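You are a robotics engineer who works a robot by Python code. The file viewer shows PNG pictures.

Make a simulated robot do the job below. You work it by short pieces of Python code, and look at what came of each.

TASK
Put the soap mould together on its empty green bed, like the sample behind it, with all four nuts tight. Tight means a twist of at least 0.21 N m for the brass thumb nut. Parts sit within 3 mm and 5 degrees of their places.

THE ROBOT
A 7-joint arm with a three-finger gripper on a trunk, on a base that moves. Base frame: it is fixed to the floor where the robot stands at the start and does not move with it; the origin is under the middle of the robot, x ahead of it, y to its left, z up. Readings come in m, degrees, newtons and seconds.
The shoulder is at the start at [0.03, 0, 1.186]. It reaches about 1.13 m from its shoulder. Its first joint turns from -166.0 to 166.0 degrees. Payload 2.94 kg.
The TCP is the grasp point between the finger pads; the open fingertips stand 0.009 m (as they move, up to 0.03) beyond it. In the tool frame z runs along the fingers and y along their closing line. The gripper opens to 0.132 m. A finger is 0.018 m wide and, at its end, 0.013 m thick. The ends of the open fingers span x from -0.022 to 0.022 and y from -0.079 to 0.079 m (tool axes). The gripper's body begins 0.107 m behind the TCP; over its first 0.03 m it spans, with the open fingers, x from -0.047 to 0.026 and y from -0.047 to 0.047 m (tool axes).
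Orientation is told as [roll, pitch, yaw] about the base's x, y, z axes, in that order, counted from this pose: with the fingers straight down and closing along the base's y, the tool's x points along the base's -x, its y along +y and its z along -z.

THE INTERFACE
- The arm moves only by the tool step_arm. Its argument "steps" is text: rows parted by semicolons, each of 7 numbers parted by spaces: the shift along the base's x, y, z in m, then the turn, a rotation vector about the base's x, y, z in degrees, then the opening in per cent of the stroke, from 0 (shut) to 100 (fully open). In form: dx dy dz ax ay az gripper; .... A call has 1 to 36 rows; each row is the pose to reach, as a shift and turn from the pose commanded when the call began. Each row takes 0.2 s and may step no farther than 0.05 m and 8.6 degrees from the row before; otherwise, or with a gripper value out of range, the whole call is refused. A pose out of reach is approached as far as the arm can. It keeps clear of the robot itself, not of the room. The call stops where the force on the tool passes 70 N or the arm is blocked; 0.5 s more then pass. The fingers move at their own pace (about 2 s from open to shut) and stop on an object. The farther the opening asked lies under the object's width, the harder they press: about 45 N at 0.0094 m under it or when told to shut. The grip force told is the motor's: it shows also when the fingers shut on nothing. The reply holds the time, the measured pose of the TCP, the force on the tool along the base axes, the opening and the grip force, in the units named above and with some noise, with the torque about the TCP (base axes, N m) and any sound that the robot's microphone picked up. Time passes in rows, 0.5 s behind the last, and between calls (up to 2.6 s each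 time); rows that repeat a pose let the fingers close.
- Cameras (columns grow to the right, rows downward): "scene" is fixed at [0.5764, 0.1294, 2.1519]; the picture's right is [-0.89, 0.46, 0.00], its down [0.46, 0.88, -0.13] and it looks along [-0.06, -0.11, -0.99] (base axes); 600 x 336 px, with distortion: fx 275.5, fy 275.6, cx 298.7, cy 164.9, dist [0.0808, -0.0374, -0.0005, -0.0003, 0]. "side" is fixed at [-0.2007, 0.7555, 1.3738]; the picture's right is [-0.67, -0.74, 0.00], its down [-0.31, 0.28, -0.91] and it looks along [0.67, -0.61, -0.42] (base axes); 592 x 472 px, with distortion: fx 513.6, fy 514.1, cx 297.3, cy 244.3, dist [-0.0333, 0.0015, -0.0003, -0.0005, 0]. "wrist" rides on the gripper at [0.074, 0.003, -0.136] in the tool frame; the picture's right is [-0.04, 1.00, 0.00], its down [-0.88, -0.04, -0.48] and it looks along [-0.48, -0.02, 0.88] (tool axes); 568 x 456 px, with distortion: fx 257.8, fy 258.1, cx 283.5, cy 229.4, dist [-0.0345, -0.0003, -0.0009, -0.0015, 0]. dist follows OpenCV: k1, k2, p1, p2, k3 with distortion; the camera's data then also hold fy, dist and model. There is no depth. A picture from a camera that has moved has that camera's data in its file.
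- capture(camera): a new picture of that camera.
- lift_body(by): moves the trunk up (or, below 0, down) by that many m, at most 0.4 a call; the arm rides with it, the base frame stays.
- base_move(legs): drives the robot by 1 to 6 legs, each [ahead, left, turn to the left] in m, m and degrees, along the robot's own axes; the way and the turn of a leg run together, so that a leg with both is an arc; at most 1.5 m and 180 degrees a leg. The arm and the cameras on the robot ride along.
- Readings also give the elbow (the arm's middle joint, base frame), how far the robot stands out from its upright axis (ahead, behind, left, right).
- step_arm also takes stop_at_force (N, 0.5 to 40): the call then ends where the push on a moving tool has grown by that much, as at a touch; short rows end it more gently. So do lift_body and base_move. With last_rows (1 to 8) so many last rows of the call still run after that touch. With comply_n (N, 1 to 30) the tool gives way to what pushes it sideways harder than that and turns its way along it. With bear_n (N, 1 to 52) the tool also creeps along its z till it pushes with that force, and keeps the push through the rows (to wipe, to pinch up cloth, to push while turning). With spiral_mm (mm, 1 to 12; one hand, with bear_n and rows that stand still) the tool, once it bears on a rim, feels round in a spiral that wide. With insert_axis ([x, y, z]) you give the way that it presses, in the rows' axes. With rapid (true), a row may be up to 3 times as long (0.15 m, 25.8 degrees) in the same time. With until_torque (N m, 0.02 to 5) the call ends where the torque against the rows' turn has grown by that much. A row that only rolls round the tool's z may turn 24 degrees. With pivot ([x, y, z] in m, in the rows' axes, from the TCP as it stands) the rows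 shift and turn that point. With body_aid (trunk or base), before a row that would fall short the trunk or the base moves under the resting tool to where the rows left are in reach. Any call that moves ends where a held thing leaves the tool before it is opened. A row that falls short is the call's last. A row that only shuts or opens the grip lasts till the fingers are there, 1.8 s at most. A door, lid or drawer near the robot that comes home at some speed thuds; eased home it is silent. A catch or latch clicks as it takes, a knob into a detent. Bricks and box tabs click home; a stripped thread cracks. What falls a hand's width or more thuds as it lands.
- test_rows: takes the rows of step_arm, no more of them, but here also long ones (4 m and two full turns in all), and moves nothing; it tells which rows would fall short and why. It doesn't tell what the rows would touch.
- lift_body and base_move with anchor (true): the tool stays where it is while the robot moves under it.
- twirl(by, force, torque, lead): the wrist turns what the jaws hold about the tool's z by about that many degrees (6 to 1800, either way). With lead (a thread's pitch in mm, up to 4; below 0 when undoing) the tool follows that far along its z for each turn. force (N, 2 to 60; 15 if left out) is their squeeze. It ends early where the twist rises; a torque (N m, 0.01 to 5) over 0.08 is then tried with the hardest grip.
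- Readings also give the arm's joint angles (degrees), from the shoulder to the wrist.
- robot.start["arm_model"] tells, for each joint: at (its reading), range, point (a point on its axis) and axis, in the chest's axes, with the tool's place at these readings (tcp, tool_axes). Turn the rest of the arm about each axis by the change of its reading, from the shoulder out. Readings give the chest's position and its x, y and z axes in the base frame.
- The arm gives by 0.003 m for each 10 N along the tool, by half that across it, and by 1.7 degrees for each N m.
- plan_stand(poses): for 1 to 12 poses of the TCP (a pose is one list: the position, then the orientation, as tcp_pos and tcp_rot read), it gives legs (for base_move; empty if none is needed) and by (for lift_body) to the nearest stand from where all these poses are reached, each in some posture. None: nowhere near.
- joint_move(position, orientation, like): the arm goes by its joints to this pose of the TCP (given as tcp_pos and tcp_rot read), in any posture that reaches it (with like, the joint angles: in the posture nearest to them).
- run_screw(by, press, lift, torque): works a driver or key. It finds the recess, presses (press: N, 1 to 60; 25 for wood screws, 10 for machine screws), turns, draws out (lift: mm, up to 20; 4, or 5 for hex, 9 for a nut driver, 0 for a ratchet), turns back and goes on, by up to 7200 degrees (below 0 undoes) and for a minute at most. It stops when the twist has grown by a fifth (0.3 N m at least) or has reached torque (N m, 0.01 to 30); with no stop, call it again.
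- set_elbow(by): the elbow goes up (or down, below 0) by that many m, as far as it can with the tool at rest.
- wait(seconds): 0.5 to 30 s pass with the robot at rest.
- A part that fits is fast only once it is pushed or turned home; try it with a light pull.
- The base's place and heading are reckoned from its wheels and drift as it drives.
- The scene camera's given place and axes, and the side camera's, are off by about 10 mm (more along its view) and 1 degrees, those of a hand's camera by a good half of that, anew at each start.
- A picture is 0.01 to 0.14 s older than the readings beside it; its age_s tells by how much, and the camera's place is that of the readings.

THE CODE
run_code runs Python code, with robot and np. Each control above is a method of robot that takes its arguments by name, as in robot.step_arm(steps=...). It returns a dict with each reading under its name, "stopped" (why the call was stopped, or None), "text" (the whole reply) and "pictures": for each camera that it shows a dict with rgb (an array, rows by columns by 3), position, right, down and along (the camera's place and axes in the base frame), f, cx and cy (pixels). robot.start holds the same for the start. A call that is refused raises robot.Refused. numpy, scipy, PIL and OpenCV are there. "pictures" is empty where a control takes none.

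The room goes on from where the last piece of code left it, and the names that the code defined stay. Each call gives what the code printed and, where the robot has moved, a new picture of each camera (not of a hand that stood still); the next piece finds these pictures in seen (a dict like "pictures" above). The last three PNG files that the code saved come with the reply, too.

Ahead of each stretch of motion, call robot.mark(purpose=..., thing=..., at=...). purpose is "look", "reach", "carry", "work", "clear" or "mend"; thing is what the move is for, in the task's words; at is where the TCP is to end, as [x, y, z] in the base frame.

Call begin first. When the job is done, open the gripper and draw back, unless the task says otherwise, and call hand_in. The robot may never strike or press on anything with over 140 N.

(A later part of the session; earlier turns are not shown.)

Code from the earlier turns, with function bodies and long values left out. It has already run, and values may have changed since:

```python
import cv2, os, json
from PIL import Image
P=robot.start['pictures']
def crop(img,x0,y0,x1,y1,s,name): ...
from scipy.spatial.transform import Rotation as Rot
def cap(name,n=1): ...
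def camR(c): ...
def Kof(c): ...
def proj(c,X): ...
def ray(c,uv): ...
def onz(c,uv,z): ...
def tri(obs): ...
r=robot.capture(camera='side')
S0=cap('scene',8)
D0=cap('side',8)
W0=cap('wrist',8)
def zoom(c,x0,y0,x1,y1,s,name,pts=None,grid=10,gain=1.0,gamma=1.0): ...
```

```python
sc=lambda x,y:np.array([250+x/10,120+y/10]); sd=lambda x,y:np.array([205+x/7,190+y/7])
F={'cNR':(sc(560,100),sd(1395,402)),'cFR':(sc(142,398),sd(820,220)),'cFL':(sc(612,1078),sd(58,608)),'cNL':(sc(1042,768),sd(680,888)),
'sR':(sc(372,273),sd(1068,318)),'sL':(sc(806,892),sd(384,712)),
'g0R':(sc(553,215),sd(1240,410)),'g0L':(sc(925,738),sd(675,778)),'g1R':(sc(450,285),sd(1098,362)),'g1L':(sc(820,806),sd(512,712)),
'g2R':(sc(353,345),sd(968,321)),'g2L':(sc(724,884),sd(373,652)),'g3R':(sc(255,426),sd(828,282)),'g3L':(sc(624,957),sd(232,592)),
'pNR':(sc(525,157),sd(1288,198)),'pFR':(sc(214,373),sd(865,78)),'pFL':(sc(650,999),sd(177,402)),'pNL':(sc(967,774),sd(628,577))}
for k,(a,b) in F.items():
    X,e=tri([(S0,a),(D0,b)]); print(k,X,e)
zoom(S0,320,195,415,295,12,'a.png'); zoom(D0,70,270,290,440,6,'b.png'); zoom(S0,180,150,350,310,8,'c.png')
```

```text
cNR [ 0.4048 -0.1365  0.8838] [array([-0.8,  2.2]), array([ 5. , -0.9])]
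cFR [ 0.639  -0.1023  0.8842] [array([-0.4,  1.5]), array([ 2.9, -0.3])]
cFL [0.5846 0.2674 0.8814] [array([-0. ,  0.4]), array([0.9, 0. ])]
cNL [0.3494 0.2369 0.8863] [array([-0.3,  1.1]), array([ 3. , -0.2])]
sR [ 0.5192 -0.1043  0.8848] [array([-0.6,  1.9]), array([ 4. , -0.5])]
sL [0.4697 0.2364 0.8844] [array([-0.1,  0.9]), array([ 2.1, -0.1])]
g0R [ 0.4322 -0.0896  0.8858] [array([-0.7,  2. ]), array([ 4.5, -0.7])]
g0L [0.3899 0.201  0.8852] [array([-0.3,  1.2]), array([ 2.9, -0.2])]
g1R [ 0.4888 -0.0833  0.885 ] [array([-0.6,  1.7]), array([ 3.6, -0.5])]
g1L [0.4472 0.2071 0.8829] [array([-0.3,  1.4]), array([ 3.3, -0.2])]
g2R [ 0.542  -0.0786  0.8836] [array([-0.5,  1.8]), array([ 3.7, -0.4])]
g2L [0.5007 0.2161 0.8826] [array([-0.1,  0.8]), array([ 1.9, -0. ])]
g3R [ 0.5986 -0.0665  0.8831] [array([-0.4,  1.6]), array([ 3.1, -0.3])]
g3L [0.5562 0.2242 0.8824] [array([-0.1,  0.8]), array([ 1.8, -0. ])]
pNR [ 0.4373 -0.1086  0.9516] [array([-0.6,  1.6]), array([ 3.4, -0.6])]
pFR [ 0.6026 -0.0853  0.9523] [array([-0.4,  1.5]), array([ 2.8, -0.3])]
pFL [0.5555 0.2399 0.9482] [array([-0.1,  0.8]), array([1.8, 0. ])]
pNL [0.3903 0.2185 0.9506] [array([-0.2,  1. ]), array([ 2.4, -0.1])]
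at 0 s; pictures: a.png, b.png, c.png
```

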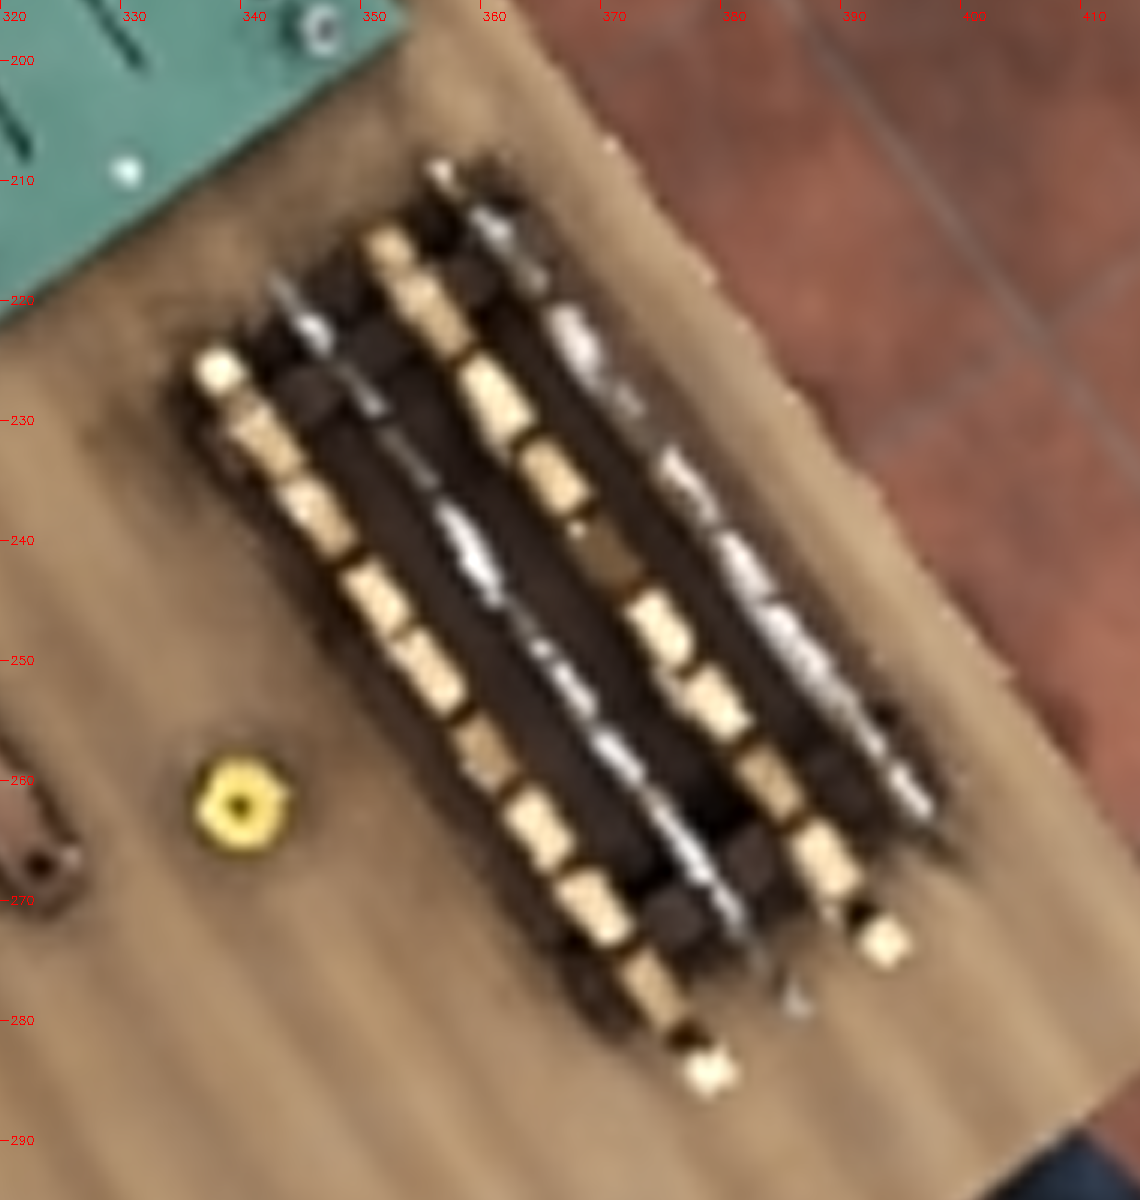

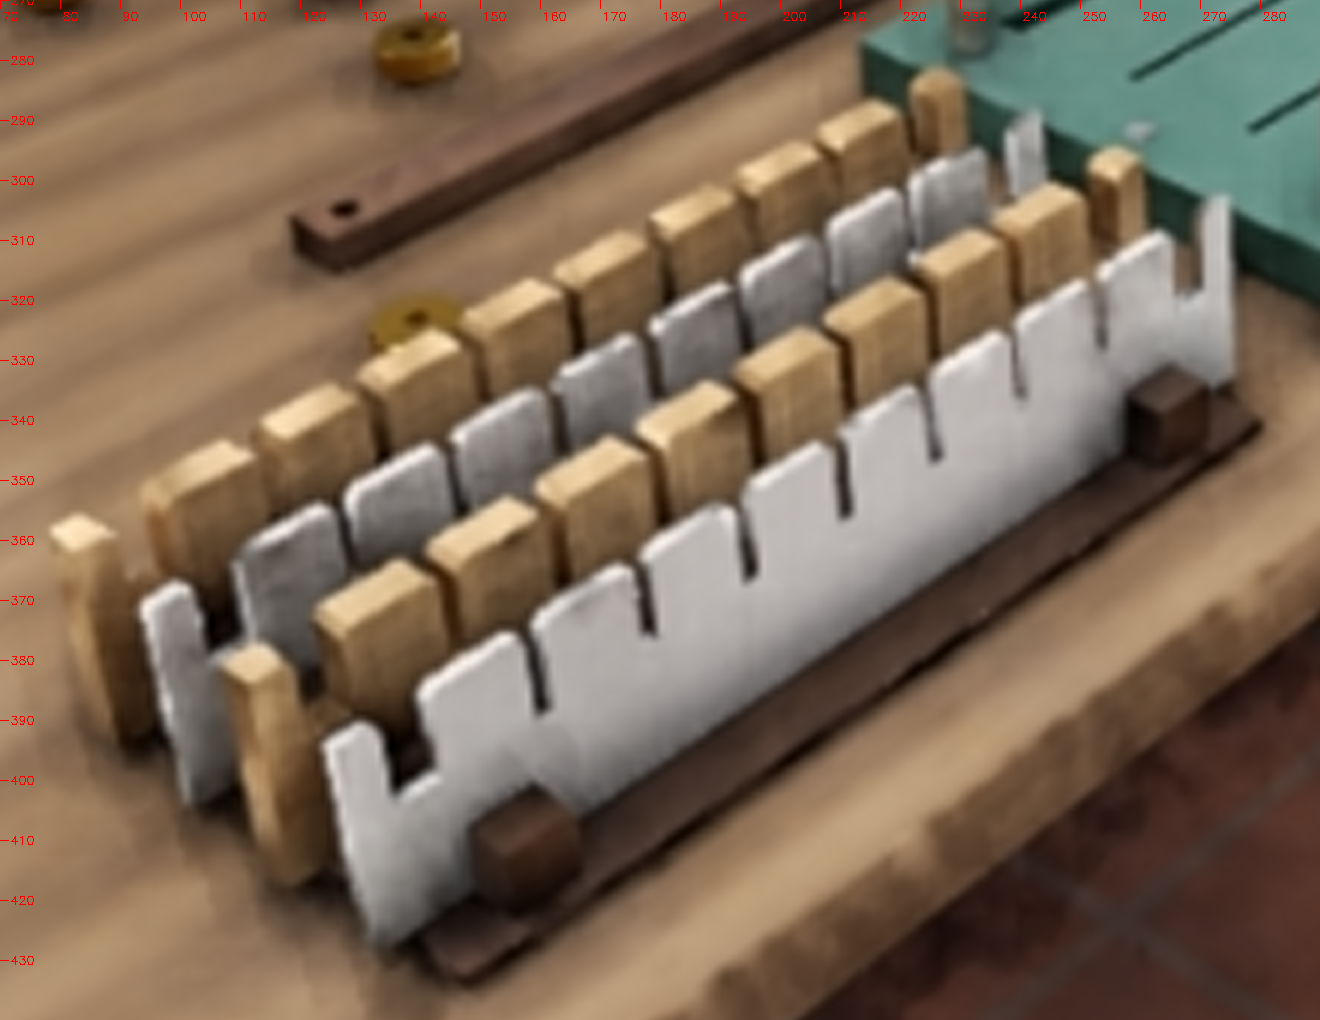

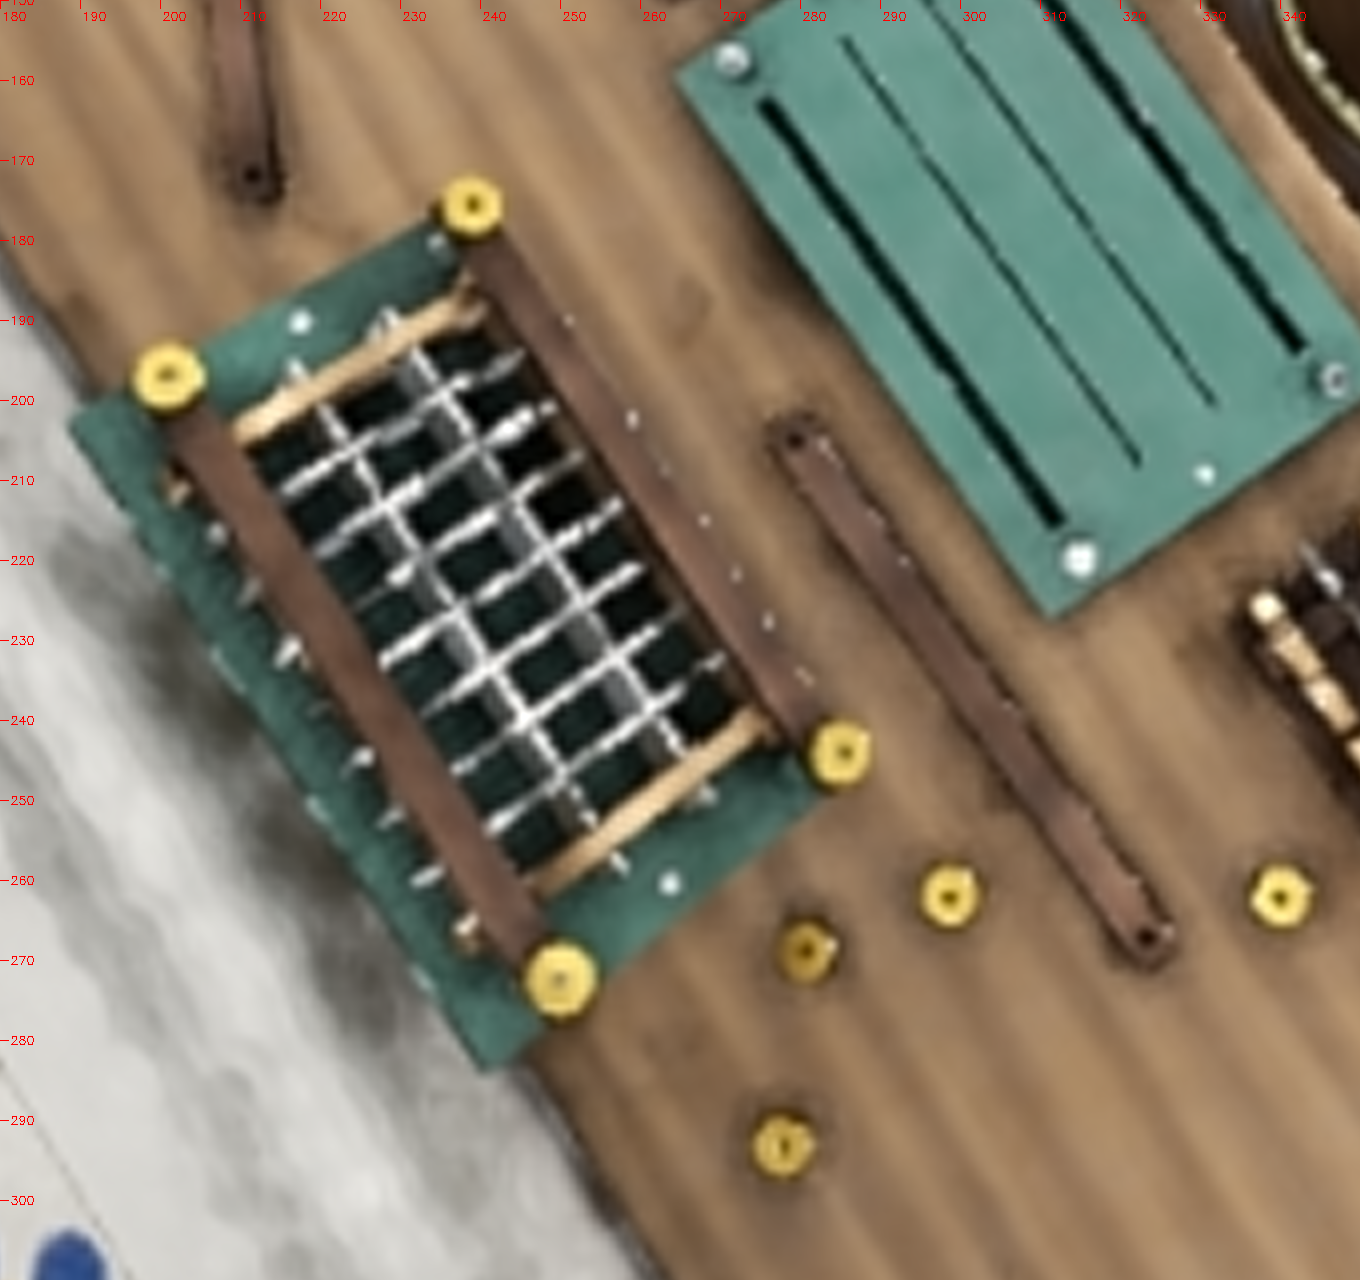

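```python
for i in range(5):
    c=robot.capture(camera='wrist')['pictures']['wrist']; print(c['position'],c['right'],c['along'],c['age_s'])
sc2=lambda x,y:np.array([320+x/12,195+y/12]); sd2=lambda x,y:np.array([70+x/6,270+y/6])
G={'w3R':(sc2(220,370),sd2(938,78)),'w3L':(sc2(708,1070),sd2(82,530)),'s2R':(sc2(282,290),sd2(1026,122)),'s2L':(sc2(793,1000),sd2(166,592)),
'w1R':(sc2(386,247),sd2(1117,158)),'w1L':(sc2(884,940),sd2(250,660)),'s0R':(sc2(440,172),sd2(1218,202)),'nutA':(sc2(241,806),sd2(417,320)),'barL':(sc2(40,864),sd2(345,208))}
for k,(a,b) in G.items():
    X,e=tri([(S0,a),(D0,b)]); print(k,X,e)
sc3=lambda x,y:np.array([180+x/8,150+y/8])
print('barA R',tri([(S0,sc3(795,439)),(D0,sd(297,388))]))
print('nutB',tri([(S0,sc3(950,897)),(D0,sd2(414,35))]))
zoom(S0,180,60,320,180,9,'a.png'); zoom(D0,60,245,160,300,12,'b.png'); zoom(W0,200,175,400,375,6,'c.png')
```

```text
[ 0.2786 -0.3485  1.2778] [0.0428 0.9991 0.0002] [ 0.4744 -0.0201 -0.8801] 0.032
[ 0.2786 -0.3485  1.2778] [0.0428 0.9991 0.0002] [ 0.4744 -0.0201 -0.8801] 0.032
[ 0.2786 -0.3485  1.2778] [0.0428 0.9991 0.0002] [ 0.4744 -0.0201 -0.8801] 0.032
[ 0.2786 -0.3485  1.2778] [0.0428 0.9991 0.0002] [ 0.4744 -0.0201 -0.8801] 0.032
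[ 0.2786 -0.3485  1.2778] [0.0428 0.9991 0.0002] [ 0.4744 -0.0201 -0.8801] 0.032
w3R [0.4759 0.3088 0.9277] [array([-0. ,  0.4]), array([1., 0.])]
w3L [0.4363 0.588  0.9276] [array([-0.1, -1. ]), array([-3. , -0.2])]
s2R [0.4435 0.2972 0.9221] [array([-0.1,  1.1]), array([ 2.6, -0. ])]
s2L [0.399  0.5821 0.9283] [array([-0.1, -0.8]), array([-2.2, -0.1])]
w1R [0.4022 0.2983 0.9284] [array([-0.1,  0.6]), array([ 1.5, -0. ])]
w1L [0.3612 0.5786 0.9302] [array([-0.1, -0.7]), array([-2.2, -0.1])]
s0R [0.3716 0.2854 0.9226] [array([-0.1,  0.8]), array([ 2.1, -0.1])]
nutA [0.5384 0.4548 0.8765] [array([-0. , -0.2]), array([-0.4, -0. ])]
barL [0.6143 0.4403 0.8738] [array([0., 0.]), array([0., 0.])]
barA R (array([0.6688, 0.1134, 0.8741]), [array([-0.2,  1.1]), array([ 2.3, -0. ])])
nutB (array([0.7018, 0.3726, 0.875 ]), [array([-0. ,  0.1]), array([0.3, 0. ])])
at 0 s; pictures: a.png, b.png, c.png
```

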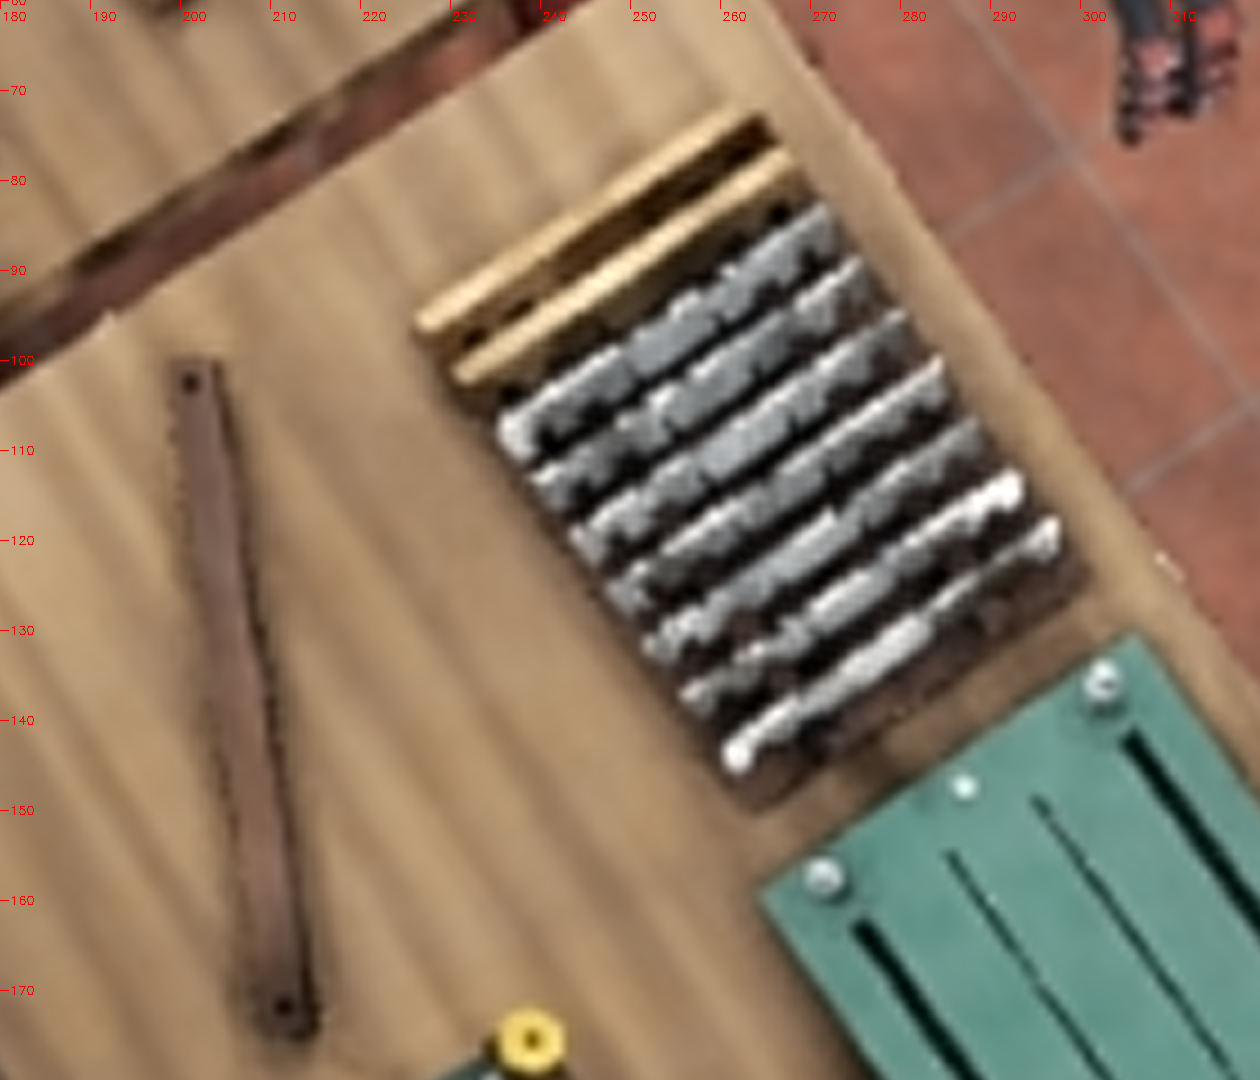

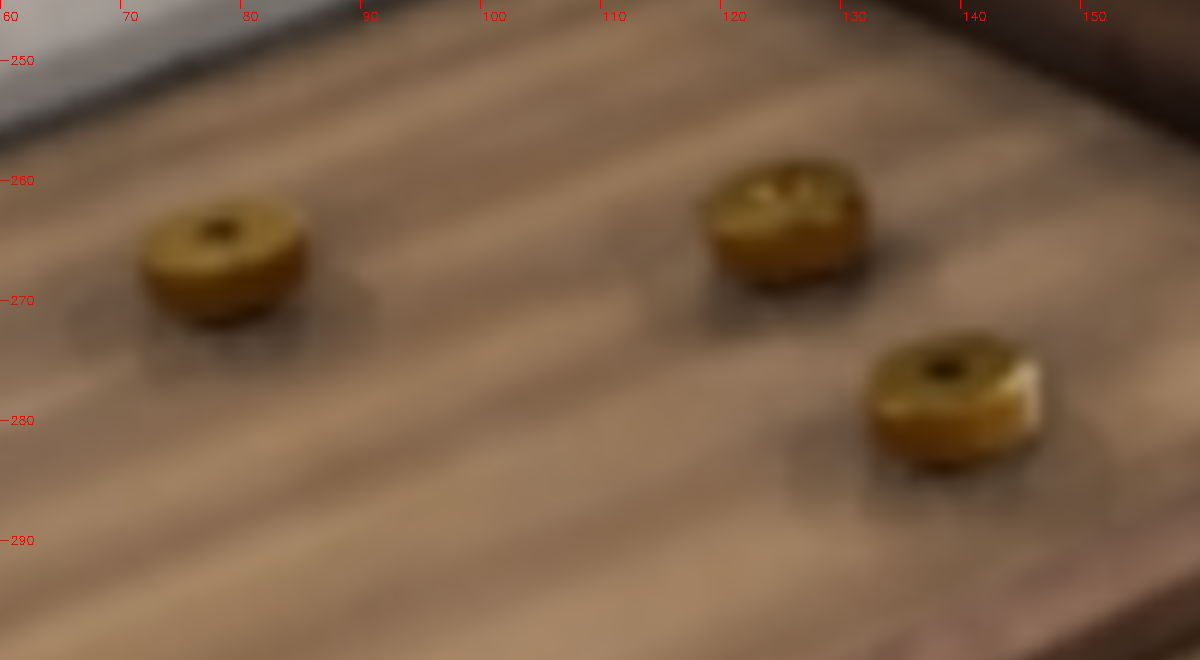

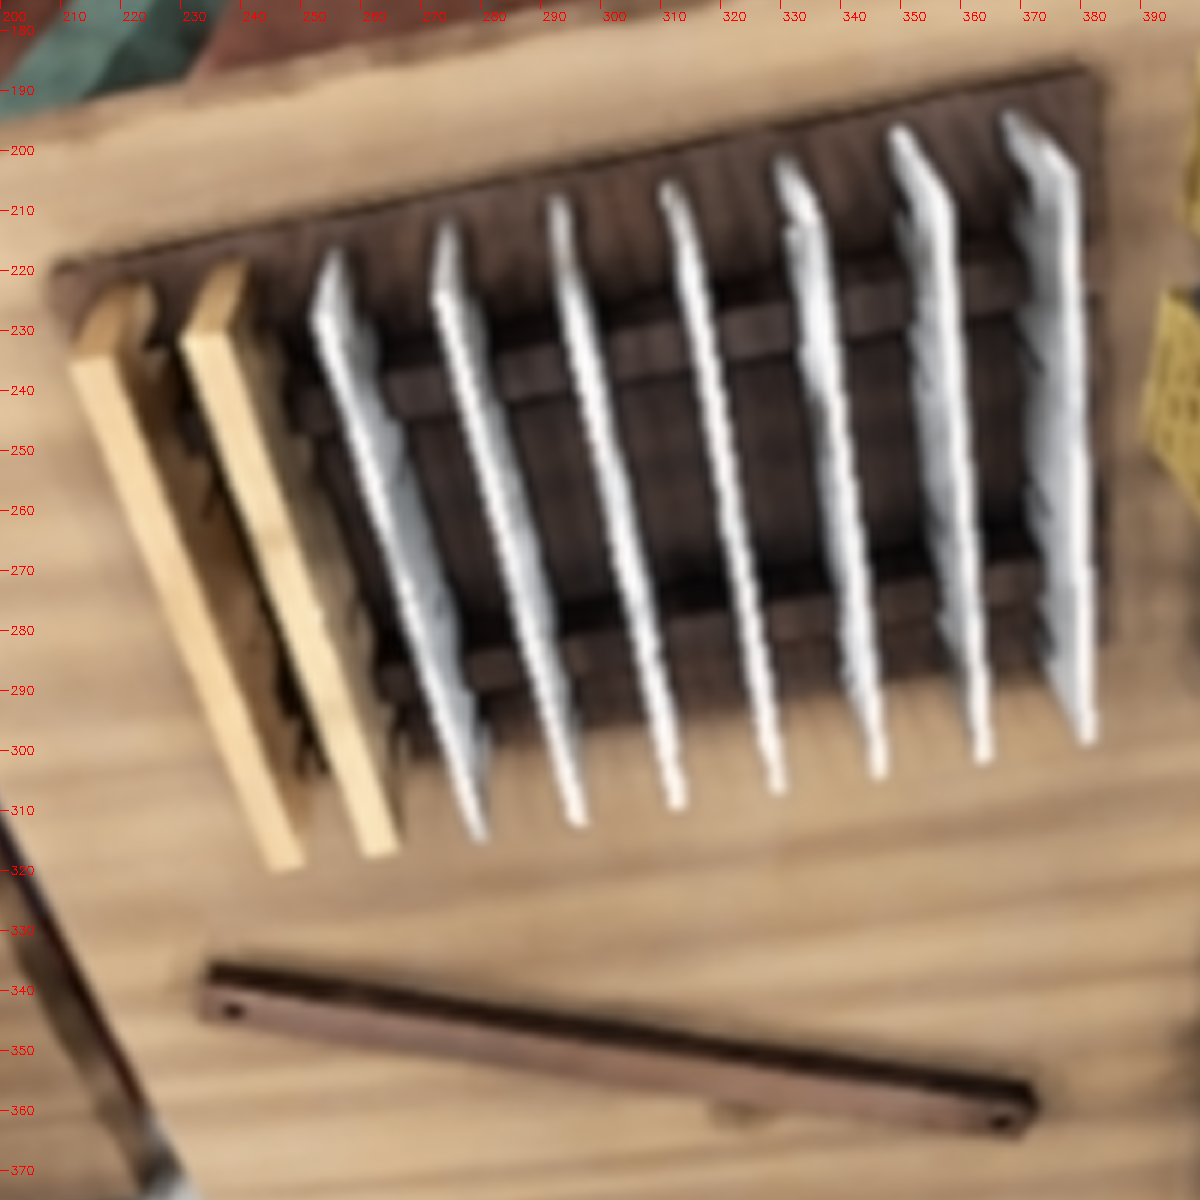

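```python
R0=np.diag([-1.,1,-1])
def Rrpy(rpy): return Rot.from_euler('xyz',rpy,degrees=True).as_matrix()@R0
def rpyR(R): return Rot.from_matrix(R@R0.T).as_euler('xyz',degrees=True)
ST={'p':np.array([0.3533,-0.3528,1.1406]),'R':Rrpy([0,0,0]),'g':100.}
LOG=[]
def brief(r):
    keys=['t','tcp_pos','tcp_rot','wrist_force','ft_torque','finger_gap','grasp_force','stopped']
    print(' '.join(f"{k}={r.get(k)}" for k in keys))
    for l in r['text'].split('\n'):
        if not any(l.startswith(k) for k in keys+['joint angles','elbow','trunk','robot x','stands out','chest']): print('   |',l)
def rows_txt(poses):
    out=[]
    for p,R,g in poses:
        rv=np.degrees(Rot.from_matrix(R@ST['R'].T).as_rotvec()); d=p-ST['p']
        out.append('%.5f %.5f %.5f %.3f %.3f %.3f %.2f'%(*d,*rv,g))
    return '; '.join(out)
def run(poses,quiet=False,**kw):
    r=robot.step_arm(steps=rows_txt(poses),**kw)
    LOG.append(r)
    if r['stopped'] is None and not any(k in kw for k in ('bear_n','comply_n')):
        ST['p'],ST['R'],ST['g']=poses[-1][0].copy(),poses[-1][1].copy(),poses[-1][2]
    else:
        ST['p']=np.array(r['tcp_pos']); ST['R']=Rrpy(r['tcp_rot']); ST['g']=poses[-1][2]
    ST['r']=r
    if not quiet: brief(r)
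    return r
def plan(wps,v=0.04,w=7.0,blend=0.03,hold=0,gfrac=(0,1),start=None):
    """wps: list of (p,rpy or R or None,g or None); rounded corners, eased ends"""
    s0=start or (ST['p'],ST['R'],ST['g'])
    Ps=[s0[0]];Rs=[s0[1]];Gs=[s0[2]]
    for p,o,g in wps:
        Ps.append(np.array(p,float)); Rs.append(Rs[-1] if o is None else (np.array(o) if np.ndim(o)==2 else Rrpy(o))); Gs.append(Gs[-1] if g is None else g)
    rv=[Rot.from_matrix(R@Rs[0].T).as_rotvec() for R in Rs]
    Q=np.c_[np.array(Ps),np.degrees(rv),Gs]
    pts=[Q[0]]
    for i in range(1,len(Q)-1):
        l0=np.linalg.norm(Q[i,:3]-Q[i-1,:3]); l1=np.linalg.norm(Q[i+1,:3]-Q[i,:3])
        a=min(0.5,blend/max(l0,1e-6)); b=min(0.5,blend/max(l1,1e-6))
        A=Q[i]+a*(Q[i-1]-Q[i]); B=Q[i]+b*(Q[i+1]-Q[i])
        for t in np.linspace(0,1,12): pts.append((1-t)**2*A+2*t*(1-t)*Q[i]+t*t*B)
    pts.append(Q[-1]); pts=np.array(pts)
    d=np.diff(pts,axis=0); seg=np.maximum(np.linalg.norm(d[:,:3],axis=1)/v,np.linalg.norm(d[:,3:6],axis=1)/w)+1e-9
    s=np.r_[0,np.cumsum(seg)]; L=s[-1]
    n=max(2,int(np.ceil(L+1.5)))
    wt=np.ones(n); 
    if n>=4: wt[0]=wt[-1]=0.35; wt[1]=wt[-2]=0.8
    u=np.cumsum(wt)/wt.sum()*L
    out=[]
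    for ui in u:
        q=np.array([np.interp(ui,s,pts[:,k]) for k in range(7)])
        out.append((q[:3],Rot.from_rotvec(np.radians(q[3:6])).as_matrix()@Rs[0],q[6]))
    return out+[out[-1]]*hold
VIEWS={'W0':W0}; W0['tcp']=(np.array(robot.start['tcp_pos']),np.array(robot.start['tcp_rot']))
def view(name,n=4):
    c=cap('wrist',n); r=ST['r']; c['tcp']=(np.array(r['tcp_pos']),np.array(r['tcp_rot'])); c['cmd']=(ST['p'].copy(),ST['R'].copy()); c['gap']=r['finger_gap']; VIEWS[name]=c; return c
robot.mark(purpose='reach',thing='long wooden wall',at=[0.456,0.448,0.92])
r=run(plan([([0.46,-0.05,1.06],[0,0,32],75)],hold=1))
print(r['text']); print(r['pictures'].keys())
W1=view('W1'); print(W1['position'],W1['right'],W1['along'])
zoom(W1,0,0,568,456,2.5,'a.png',grid=50)
```

```text
t=3.1 tcp_pos=[0.4597, -0.0481, 1.0613] tcp_rot=[0.0, -0.1, 32.1] wrist_force=[-0.9, 0.2, 1.0] ft_torque=[0.01, -0.05, 0.01] finger_gap=0.1032 grasp_force=0.0 stopped=None
   | joints allow a turn about the tool's z of: [210.0, -130.0]
t: 3.1
tcp_pos: [0.4597, -0.0481, 1.0613]
tcp_rot: [0.0, -0.1, 32.1]
wrist_force: [-0.9, 0.2, 1.0]
ft_torque: [0.01, -0.05, 0.01]
finger_gap: 0.1032
grasp_force: 0.0
joint angles: [6.5, -4.9, 28.8, 111.7, 0.1, 44.2, -38.6]
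elbow: [0.1392, -0.0128, 1.5969]
joints allow a turn about the tool's z of: [210.0, -130.0]
trunk travel left (down, up): [-0.25, 0.29]
robot x, y, heading: [-0.0004, 0.0, 0.3]
stands out: [0.516, 0.27, 0.273, 0.27]
chest position: [0.0035, 0.0011, 1.1853]
chest axes: [[1.0, 0.0, -0.0033], [-0.0001, 1.0, -0.0007], [0.0033, 0.0007, 1.0]]
dict_keys([])
[ 0.3949 -0.084   1.1969] [-0.4938  0.8696 -0.0006] [ 0.4154  0.2353 -0.8787]
at 3 s; pictures: scene, wrist, side, a.png
```

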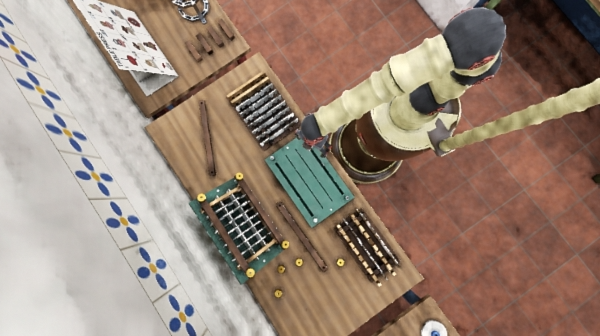

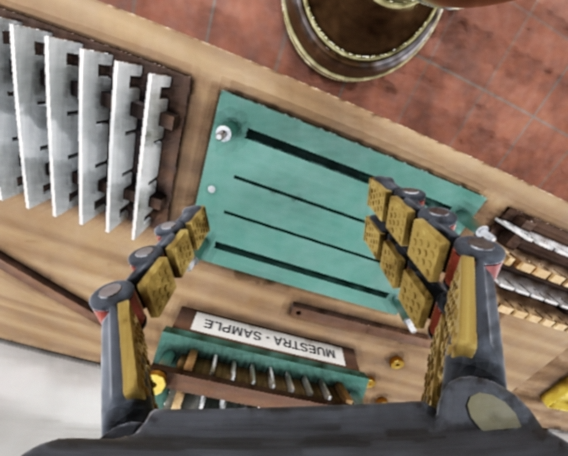

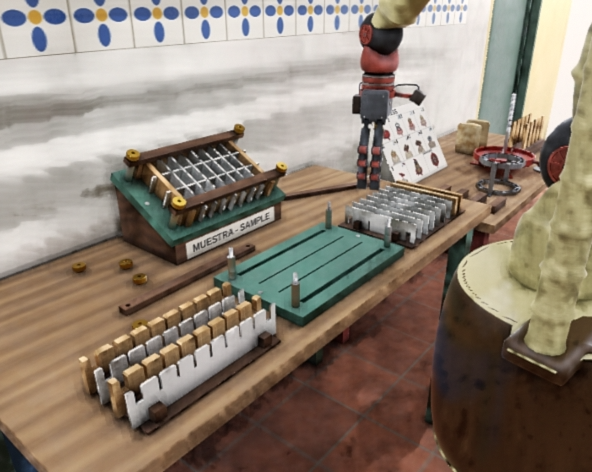

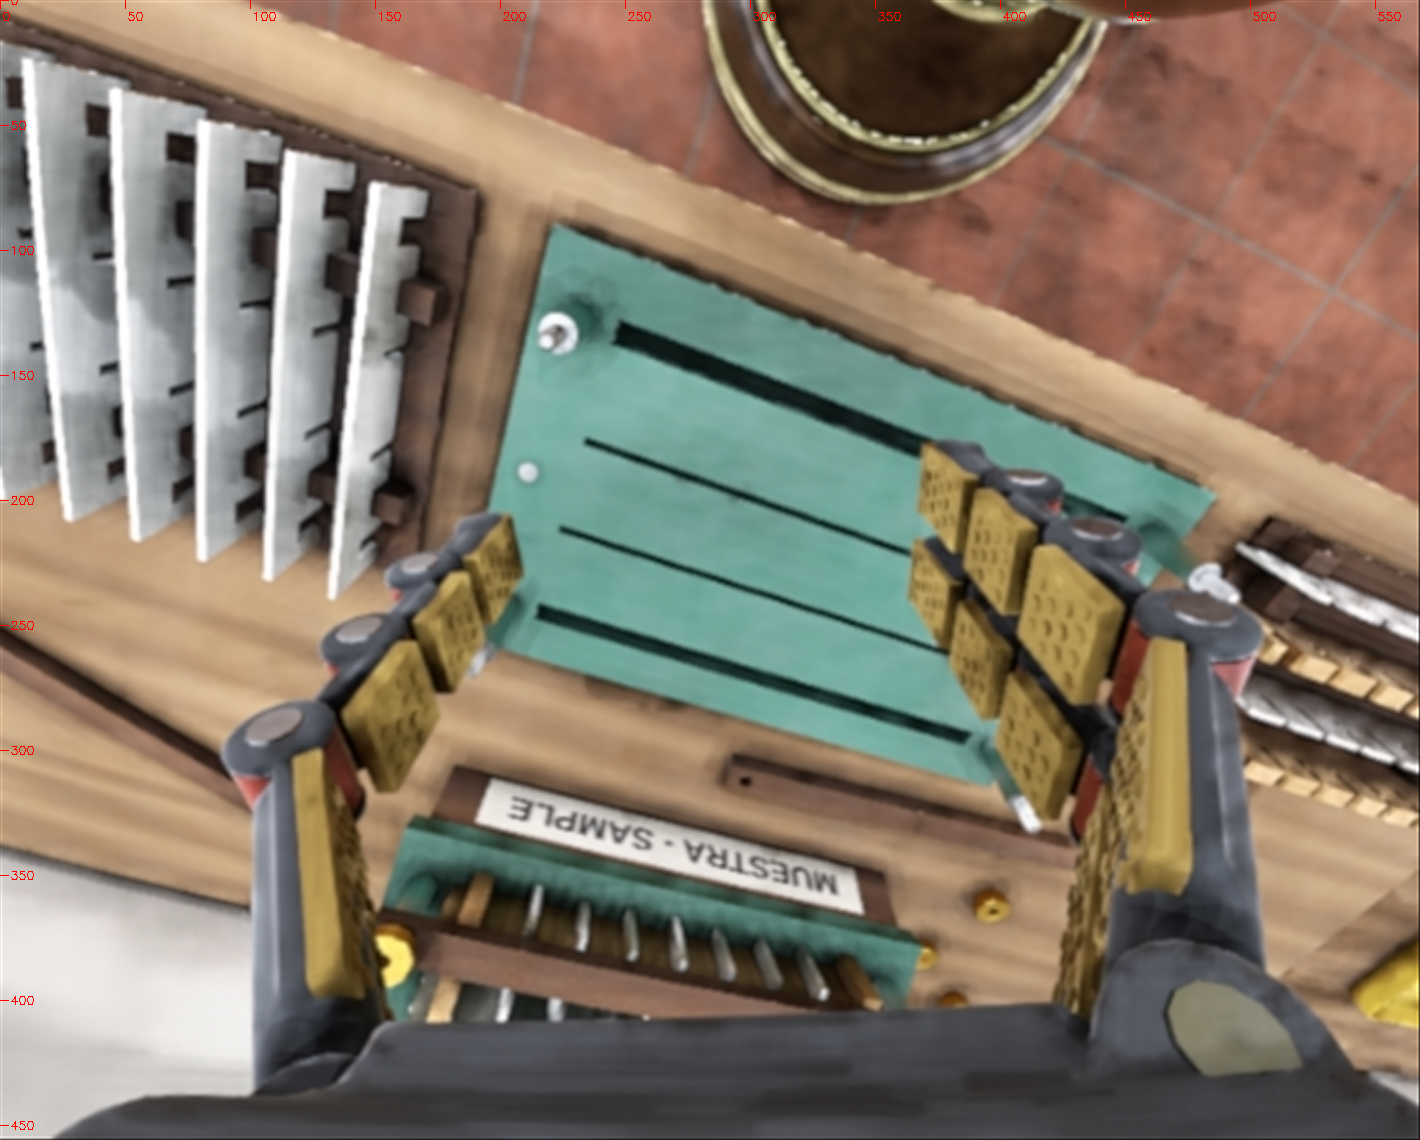

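```python
r=run(plan([([0.475,0.09,1.02],[0,0,92],40)],hold=1))
print(r['chest position'])
W2=view('W2'); print(W2['position'],W2['right'],W2['along'])
zoom(W2,0,0,568,456,2.5,'a.png',grid=50)
```

```text
t=6.7 tcp_pos=[0.4735, 0.0918, 1.0205] tcp_rot=[0.0, 0.0, 91.9] wrist_force=[-0.3, 0.6, -0.3] ft_torque=[0.0, 0.01, 0.0] finger_gap=0.0524 grasp_force=0.1 stopped=None
   | joints allow a turn about the tool's z of: [250.0, -90.0]
[0.004, 0.0021, 1.1856]
[0.4724 0.0189 1.1592] [-1.      0.0095  0.0011] [ 0.0036  0.4774 -0.8787]
at 7 s; pictures: scene, wrist, side, a.png
```

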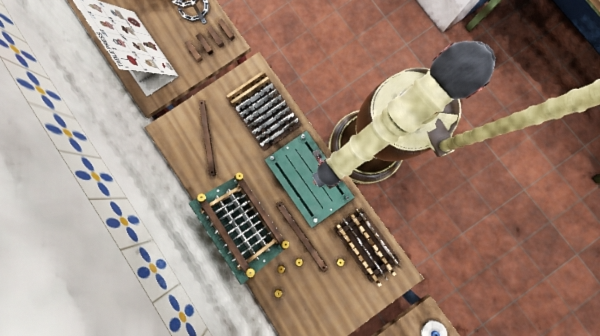

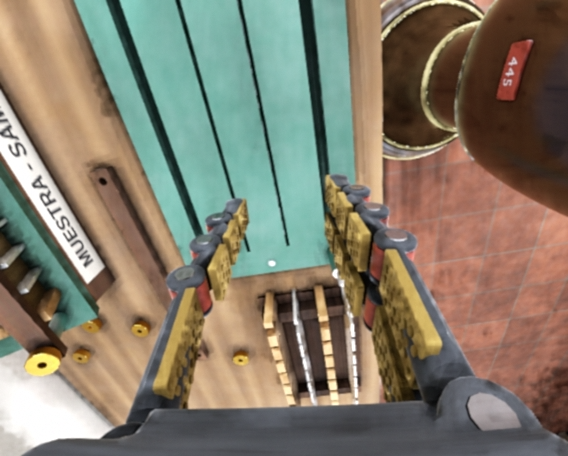

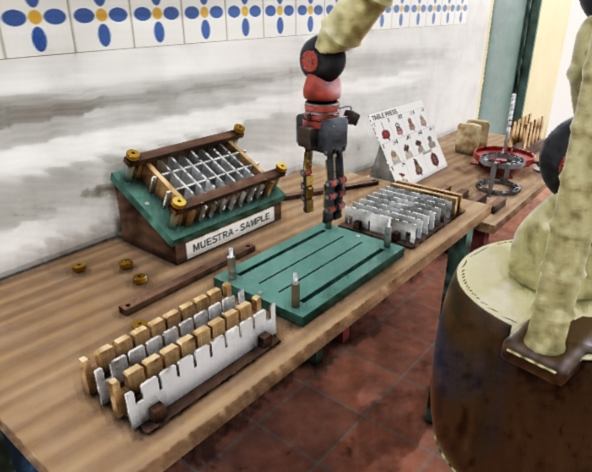

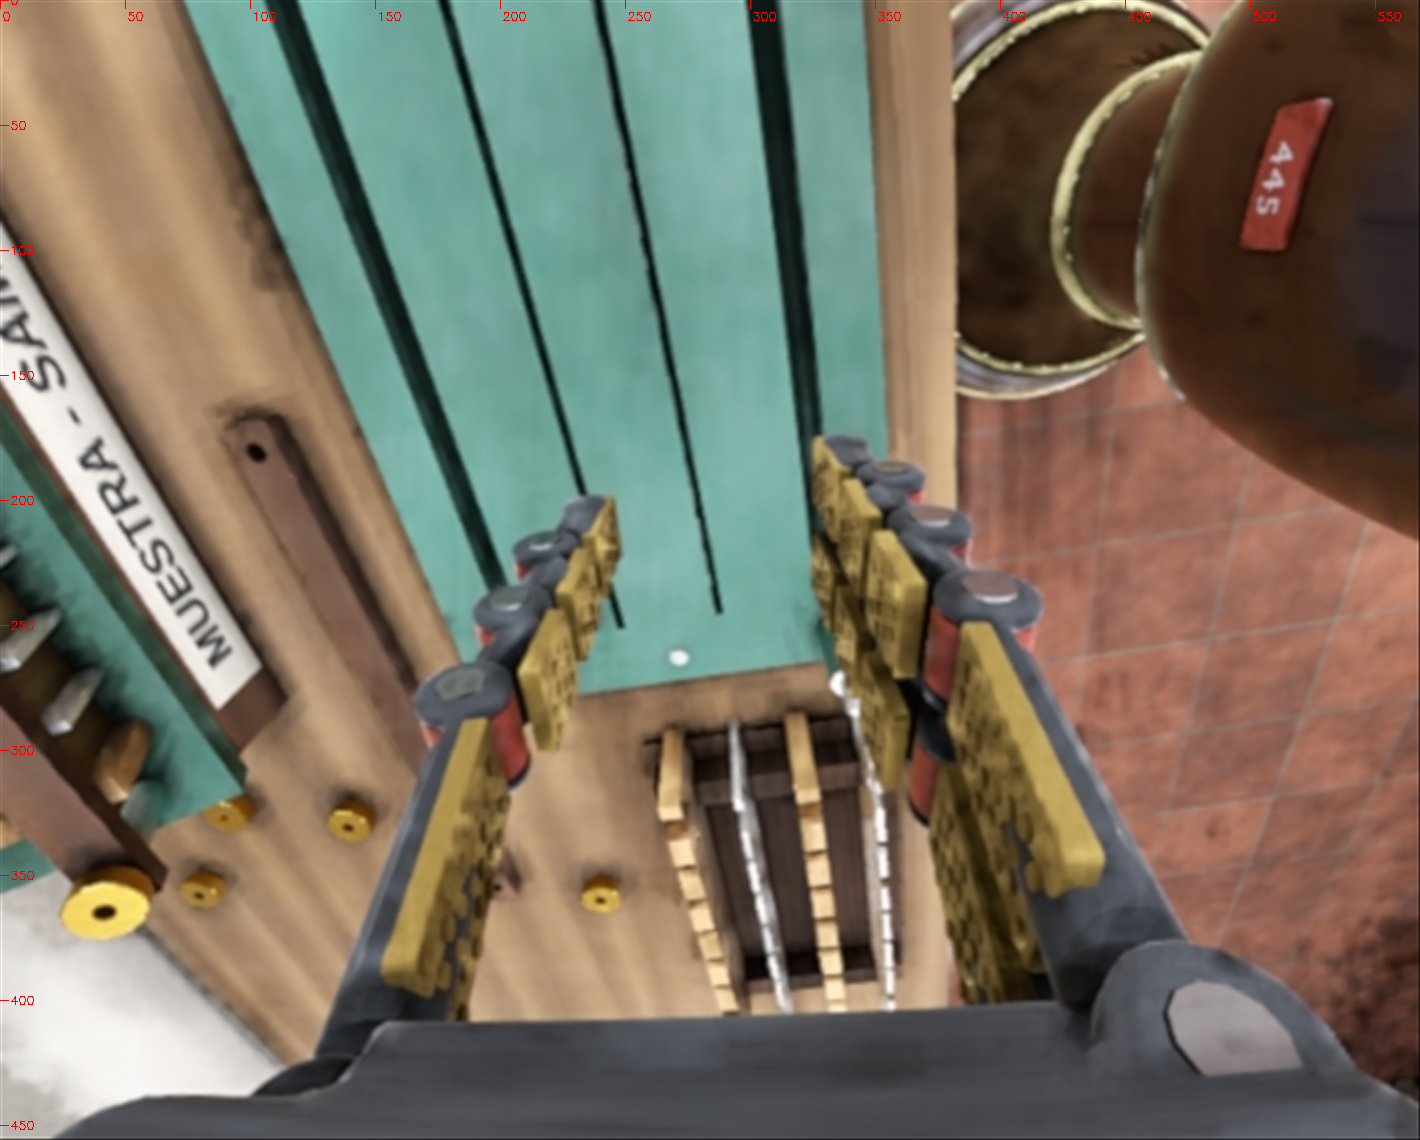

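```python
r=run(plan([([0.465,0.325,1.015],[0,0,98.2],21)],hold=1))
print(r['chest position'])
W3=view('W3')
for k,c in VIEWS.items():
    p,rp=c['tcp']; Rt=Rrpy(rp)
    print(k,Rt.T@(c['position']-p),np.degrees(Rot.from_matrix(Rt.T@camR(c).T).as_rotvec()))
zoom(W3,0,0,568,456,2.5,'a.png',grid=50)
```

```text
t=9.4 tcp_pos=[0.4628, 0.3276, 1.0167] tcp_rot=[0.2, 0.1, 98.1] wrist_force=[0.4, 1.0, 0.4] ft_torque=[-0.03, 0.04, 0.01] finger_gap=0.0277 grasp_force=0.1 stopped=None
   | joints allow a turn about the tool's z of: [230.0, -110.0]
[0.0045, 0.0043, 1.186]
W0 [ 0.0749  0.0045 -0.1371] [-21.8823 -22.9701  90.3462]
W1 [ 0.0737  0.004  -0.1357] [-21.8802 -22.9216  90.4154]
W2 [ 0.0728  0.0035 -0.1387] [-22.0472 -22.91    90.3654]
W3 [ 0.0727  0.0021 -0.1363] [-21.8171 -22.8192  90.4053]
at 9 s; pictures: scene, wrist, side, a.png
```

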